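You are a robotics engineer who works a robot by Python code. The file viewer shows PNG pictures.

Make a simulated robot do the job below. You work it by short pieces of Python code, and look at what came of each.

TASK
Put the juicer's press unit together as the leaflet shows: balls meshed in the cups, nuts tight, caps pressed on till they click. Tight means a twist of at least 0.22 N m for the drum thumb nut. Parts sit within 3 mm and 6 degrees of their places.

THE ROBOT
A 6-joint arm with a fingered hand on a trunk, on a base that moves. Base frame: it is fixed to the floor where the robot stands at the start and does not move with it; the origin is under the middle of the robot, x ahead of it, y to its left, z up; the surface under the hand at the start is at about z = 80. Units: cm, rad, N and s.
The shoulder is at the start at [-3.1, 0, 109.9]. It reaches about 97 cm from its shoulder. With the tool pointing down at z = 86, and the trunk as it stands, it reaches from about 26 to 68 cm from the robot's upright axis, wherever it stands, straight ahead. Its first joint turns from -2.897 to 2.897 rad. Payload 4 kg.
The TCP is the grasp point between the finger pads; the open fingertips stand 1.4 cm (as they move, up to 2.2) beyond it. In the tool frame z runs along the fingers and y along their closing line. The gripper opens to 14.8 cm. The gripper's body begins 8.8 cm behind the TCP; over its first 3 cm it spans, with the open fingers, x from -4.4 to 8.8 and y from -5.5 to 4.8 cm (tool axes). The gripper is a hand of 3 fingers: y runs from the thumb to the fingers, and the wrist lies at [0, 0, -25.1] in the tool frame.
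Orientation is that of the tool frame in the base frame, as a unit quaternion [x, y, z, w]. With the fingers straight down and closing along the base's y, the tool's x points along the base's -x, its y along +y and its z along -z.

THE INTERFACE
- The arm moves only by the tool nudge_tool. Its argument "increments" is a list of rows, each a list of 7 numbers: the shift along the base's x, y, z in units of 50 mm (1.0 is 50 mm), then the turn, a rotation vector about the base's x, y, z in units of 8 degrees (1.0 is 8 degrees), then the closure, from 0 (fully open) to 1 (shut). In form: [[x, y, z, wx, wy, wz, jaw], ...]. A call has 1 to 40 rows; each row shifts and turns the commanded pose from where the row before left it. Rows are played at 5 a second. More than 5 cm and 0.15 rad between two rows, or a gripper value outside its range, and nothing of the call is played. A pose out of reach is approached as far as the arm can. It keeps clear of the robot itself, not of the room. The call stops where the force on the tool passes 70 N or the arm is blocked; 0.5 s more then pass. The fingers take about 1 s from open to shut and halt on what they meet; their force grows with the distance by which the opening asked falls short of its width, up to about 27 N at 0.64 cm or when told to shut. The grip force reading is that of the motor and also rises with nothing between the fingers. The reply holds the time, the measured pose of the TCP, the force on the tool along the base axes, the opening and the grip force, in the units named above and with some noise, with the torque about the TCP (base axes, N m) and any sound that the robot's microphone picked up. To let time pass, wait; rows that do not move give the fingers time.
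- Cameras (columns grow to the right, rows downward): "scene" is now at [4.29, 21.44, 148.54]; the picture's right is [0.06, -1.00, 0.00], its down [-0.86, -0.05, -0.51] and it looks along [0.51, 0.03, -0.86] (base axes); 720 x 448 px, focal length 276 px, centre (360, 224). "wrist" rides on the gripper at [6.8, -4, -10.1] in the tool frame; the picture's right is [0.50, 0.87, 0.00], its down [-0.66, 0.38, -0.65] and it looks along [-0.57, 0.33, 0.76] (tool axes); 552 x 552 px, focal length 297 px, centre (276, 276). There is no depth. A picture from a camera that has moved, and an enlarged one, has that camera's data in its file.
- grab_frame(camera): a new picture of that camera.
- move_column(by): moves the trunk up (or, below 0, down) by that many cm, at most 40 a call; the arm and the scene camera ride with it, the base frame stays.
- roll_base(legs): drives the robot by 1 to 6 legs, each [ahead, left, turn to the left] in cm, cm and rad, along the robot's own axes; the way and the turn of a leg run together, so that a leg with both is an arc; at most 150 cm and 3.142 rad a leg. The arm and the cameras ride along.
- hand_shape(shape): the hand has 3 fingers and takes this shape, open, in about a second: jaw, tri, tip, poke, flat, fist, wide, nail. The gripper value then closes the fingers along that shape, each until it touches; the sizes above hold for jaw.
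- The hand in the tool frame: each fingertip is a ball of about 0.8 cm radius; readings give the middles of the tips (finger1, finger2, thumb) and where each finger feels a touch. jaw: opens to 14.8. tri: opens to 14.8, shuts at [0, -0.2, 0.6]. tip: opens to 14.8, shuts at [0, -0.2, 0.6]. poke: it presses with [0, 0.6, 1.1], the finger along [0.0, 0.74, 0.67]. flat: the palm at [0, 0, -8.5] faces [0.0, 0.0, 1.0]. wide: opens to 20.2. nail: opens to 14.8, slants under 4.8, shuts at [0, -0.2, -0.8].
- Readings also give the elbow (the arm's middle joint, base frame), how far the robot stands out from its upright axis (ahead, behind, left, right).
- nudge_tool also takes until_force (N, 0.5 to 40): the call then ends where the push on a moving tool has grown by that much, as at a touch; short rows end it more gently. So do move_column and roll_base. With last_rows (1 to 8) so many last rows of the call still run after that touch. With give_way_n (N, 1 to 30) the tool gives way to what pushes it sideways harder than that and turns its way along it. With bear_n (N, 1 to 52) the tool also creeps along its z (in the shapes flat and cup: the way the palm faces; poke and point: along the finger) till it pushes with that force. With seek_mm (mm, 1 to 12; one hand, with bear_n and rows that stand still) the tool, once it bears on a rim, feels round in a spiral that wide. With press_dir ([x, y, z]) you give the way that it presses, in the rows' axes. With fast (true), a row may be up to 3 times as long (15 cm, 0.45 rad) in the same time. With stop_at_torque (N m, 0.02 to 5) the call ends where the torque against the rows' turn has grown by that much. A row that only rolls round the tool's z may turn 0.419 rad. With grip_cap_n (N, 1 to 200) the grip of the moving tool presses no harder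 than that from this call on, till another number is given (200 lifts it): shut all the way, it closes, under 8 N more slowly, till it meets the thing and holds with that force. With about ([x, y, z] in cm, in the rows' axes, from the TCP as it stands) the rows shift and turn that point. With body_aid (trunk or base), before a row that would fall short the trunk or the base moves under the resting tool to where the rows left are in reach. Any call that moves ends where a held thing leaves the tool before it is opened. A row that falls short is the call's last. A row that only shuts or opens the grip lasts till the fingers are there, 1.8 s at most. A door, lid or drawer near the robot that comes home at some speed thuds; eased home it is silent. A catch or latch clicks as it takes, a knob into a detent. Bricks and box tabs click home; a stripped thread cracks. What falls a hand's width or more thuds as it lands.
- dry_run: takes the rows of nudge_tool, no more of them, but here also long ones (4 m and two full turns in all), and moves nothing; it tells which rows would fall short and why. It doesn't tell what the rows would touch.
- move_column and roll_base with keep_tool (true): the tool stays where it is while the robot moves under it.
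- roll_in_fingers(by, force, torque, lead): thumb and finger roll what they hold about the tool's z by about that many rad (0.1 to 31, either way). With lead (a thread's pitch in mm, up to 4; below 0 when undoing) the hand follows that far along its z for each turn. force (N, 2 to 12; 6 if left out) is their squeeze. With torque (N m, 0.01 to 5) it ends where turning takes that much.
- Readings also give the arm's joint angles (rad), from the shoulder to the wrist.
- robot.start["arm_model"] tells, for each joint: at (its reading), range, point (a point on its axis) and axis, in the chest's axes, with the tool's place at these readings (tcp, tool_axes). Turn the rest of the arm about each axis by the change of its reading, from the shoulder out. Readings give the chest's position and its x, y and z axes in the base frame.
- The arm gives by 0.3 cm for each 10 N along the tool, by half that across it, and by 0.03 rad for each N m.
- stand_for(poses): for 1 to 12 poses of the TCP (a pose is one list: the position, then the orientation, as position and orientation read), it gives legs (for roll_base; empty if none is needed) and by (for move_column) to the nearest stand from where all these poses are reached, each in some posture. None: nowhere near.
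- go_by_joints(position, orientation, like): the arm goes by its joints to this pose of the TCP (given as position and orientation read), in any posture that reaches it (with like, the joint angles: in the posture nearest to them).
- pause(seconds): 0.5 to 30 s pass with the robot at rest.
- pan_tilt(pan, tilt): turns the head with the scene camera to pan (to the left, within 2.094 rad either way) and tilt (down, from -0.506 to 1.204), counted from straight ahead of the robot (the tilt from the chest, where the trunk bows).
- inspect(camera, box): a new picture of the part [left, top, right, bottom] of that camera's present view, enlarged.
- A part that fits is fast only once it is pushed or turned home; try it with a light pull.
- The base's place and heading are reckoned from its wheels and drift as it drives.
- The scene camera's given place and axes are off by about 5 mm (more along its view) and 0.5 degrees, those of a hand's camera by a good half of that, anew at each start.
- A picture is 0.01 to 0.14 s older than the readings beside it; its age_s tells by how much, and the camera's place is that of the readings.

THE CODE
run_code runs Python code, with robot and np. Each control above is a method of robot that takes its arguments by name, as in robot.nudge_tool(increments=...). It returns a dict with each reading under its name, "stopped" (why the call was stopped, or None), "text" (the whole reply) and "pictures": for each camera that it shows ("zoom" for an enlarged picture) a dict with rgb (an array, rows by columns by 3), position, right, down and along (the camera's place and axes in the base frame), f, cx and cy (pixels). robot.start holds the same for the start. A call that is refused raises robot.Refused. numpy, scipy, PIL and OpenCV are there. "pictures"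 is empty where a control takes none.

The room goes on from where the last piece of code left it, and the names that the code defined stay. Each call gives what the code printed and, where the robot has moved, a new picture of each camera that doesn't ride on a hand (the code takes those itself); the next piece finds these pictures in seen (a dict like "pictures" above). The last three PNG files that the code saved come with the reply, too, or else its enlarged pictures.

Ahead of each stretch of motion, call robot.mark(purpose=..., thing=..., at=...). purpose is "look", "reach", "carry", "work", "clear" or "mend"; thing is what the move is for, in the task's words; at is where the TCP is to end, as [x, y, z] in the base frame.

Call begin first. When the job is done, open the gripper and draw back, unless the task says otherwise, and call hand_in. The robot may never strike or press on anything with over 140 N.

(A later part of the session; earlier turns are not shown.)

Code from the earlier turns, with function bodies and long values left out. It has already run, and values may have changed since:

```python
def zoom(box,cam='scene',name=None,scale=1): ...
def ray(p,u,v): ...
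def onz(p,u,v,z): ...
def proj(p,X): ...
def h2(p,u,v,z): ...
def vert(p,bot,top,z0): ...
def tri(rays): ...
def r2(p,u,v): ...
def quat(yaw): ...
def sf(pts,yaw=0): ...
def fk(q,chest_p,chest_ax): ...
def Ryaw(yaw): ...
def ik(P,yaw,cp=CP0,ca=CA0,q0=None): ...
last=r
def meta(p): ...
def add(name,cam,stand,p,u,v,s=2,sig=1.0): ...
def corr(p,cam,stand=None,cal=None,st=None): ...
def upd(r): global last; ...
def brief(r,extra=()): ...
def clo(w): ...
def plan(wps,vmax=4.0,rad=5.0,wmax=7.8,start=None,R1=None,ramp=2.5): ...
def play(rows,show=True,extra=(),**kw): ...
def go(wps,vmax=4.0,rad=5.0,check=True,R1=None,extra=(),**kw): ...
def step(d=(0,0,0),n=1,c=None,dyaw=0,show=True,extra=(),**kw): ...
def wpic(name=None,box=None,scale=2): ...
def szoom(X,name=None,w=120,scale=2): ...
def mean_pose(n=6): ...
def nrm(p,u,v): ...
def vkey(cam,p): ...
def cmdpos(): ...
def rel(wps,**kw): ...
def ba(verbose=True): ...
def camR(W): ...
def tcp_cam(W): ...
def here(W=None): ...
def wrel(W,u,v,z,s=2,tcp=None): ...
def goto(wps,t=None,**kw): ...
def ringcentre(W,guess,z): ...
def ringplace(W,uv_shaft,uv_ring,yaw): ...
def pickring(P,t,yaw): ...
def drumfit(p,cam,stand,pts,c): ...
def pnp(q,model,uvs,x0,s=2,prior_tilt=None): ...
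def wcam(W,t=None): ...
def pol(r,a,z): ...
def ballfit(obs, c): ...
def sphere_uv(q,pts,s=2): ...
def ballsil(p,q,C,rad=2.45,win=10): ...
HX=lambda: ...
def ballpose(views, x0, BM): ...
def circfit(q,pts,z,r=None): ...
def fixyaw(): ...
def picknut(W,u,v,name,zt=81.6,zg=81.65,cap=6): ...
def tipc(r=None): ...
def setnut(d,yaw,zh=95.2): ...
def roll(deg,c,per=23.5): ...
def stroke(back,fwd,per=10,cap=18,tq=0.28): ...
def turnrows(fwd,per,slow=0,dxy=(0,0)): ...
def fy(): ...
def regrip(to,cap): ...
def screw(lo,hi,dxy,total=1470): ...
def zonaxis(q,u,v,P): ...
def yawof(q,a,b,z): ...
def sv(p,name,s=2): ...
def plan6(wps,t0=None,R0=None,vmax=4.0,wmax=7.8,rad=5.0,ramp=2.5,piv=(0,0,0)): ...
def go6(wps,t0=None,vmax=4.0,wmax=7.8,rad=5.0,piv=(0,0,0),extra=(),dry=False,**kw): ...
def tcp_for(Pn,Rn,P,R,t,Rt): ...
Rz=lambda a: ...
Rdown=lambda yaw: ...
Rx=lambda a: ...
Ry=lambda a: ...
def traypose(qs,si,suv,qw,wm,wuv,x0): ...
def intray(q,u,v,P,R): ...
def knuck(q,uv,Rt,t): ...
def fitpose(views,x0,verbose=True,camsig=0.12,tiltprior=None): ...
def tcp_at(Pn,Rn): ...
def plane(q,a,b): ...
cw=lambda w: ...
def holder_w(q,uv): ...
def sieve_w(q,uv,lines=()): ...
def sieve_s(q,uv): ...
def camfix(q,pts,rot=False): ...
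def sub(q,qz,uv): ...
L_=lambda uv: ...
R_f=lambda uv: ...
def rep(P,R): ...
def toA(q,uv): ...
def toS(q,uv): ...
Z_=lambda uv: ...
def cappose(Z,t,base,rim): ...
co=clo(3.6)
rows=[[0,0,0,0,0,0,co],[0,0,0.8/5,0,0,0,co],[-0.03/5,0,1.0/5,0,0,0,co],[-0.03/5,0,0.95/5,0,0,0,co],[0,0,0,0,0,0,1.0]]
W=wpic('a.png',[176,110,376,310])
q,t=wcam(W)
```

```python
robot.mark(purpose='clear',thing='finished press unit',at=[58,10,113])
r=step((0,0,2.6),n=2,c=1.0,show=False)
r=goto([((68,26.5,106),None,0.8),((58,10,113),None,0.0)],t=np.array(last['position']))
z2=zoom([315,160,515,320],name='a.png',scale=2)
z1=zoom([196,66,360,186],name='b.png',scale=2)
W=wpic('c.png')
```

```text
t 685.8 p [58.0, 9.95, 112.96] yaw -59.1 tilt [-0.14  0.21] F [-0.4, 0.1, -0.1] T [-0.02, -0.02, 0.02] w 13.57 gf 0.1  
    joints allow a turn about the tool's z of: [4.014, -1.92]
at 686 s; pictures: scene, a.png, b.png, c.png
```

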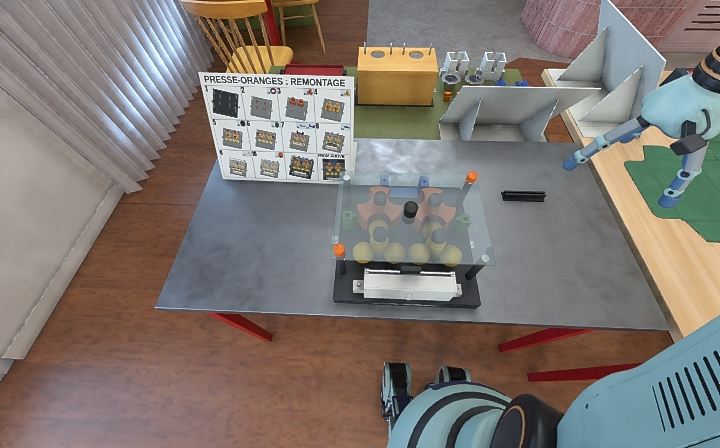

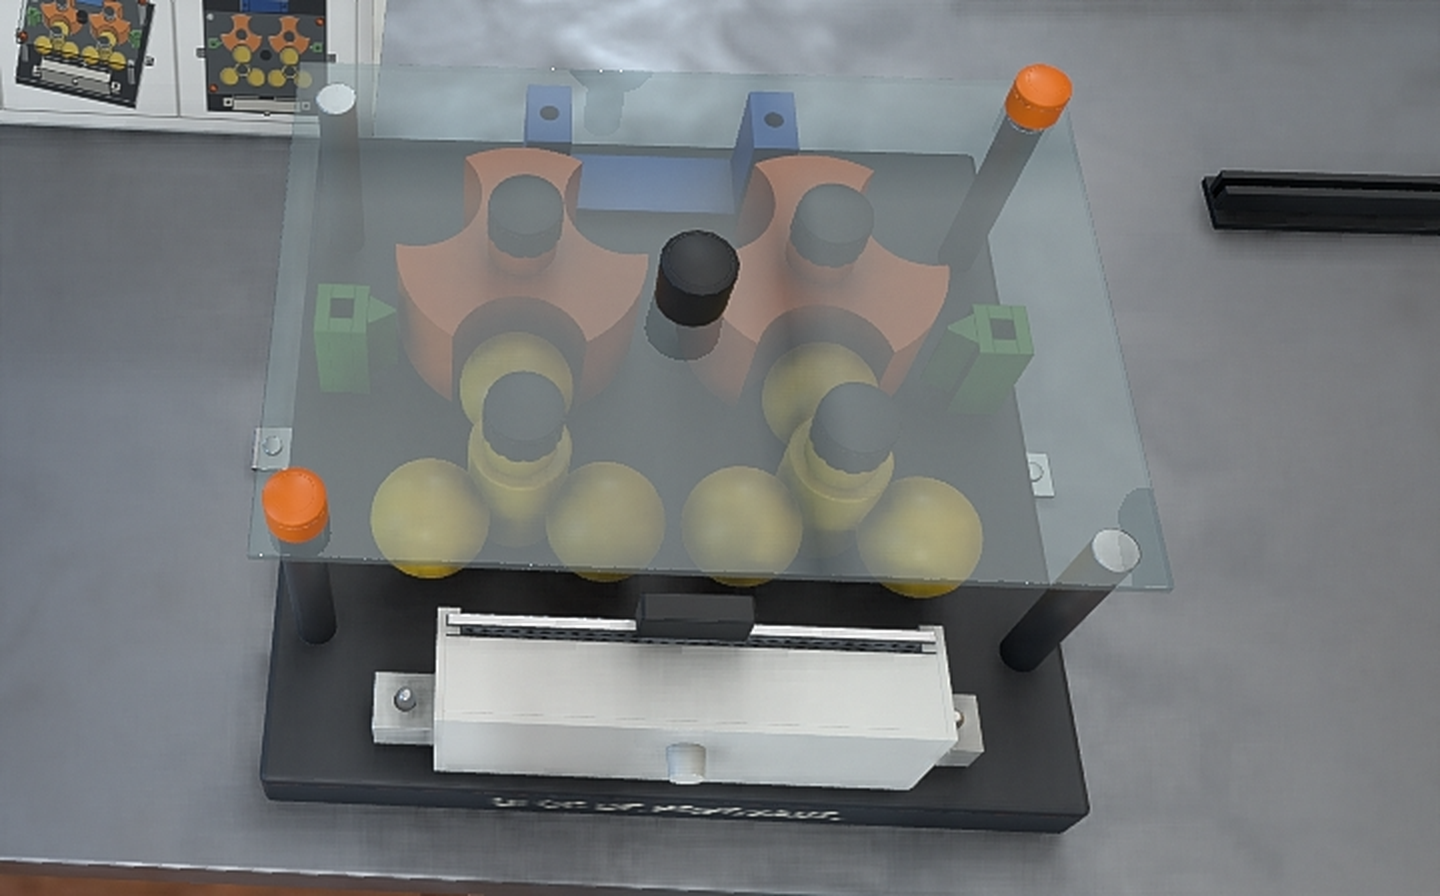

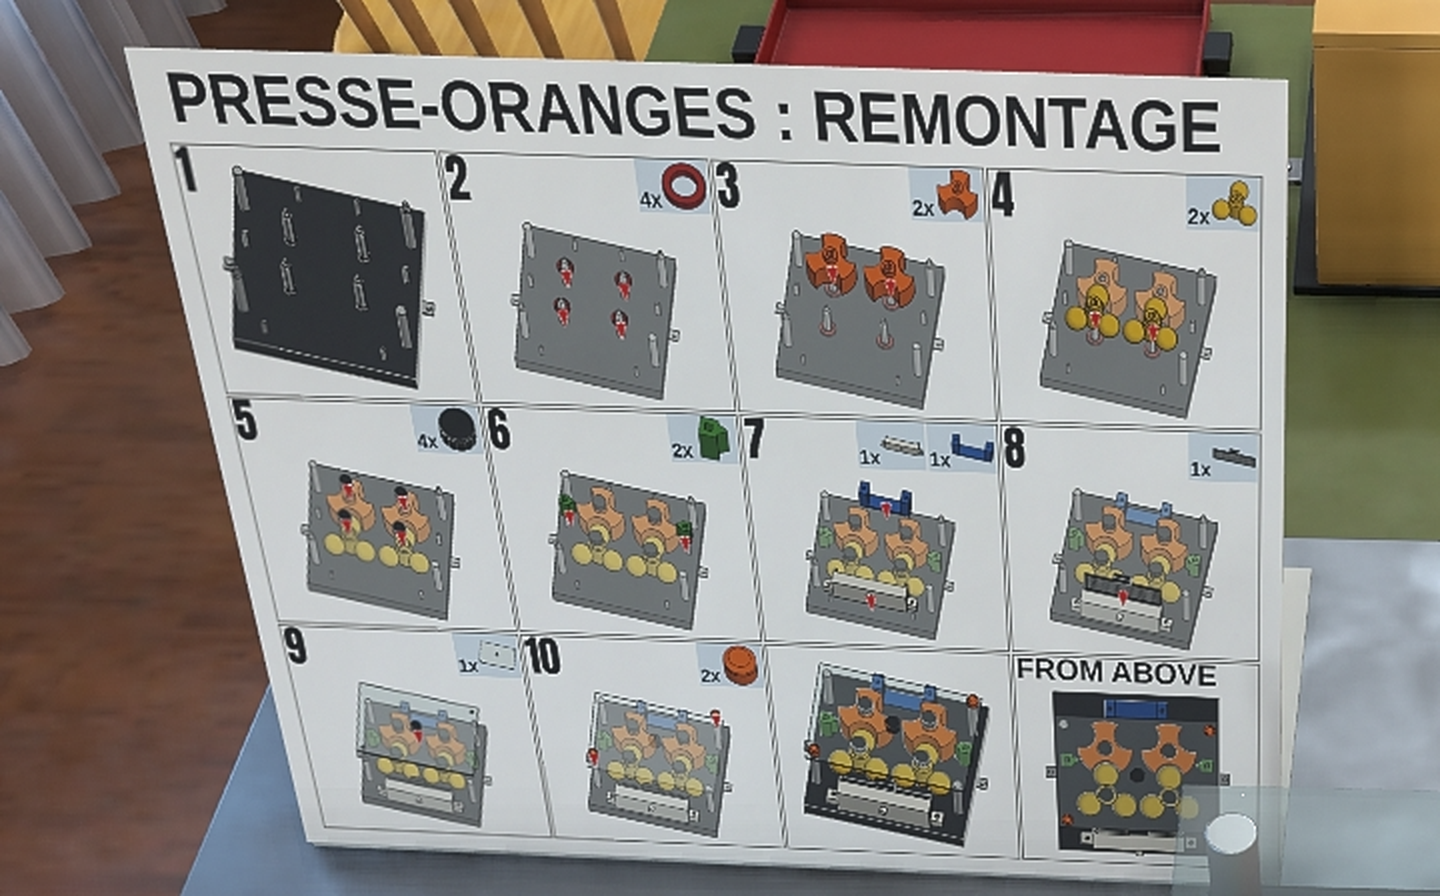

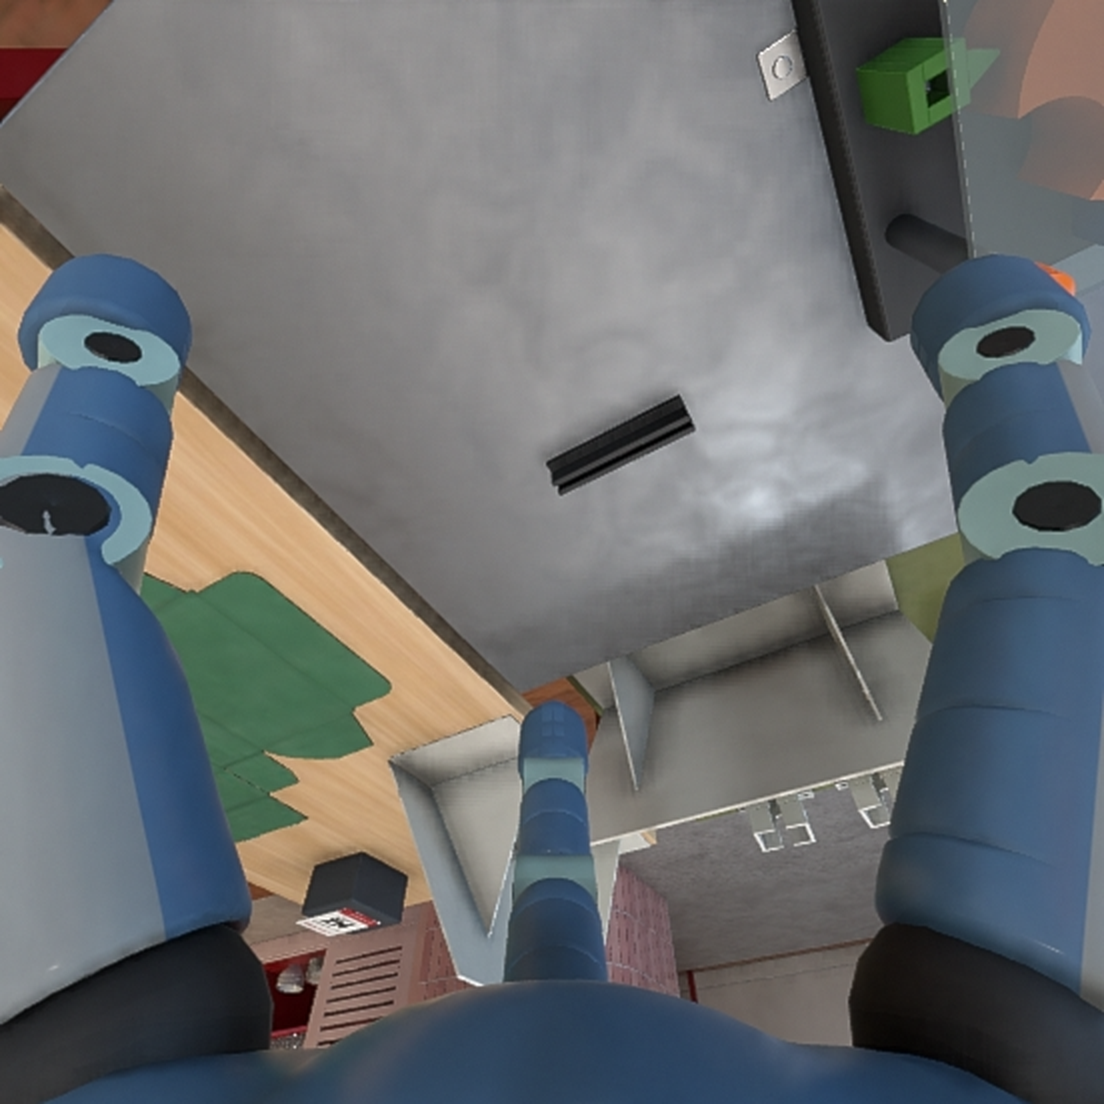

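Request:
hand_in()

```text
Handed in.
```

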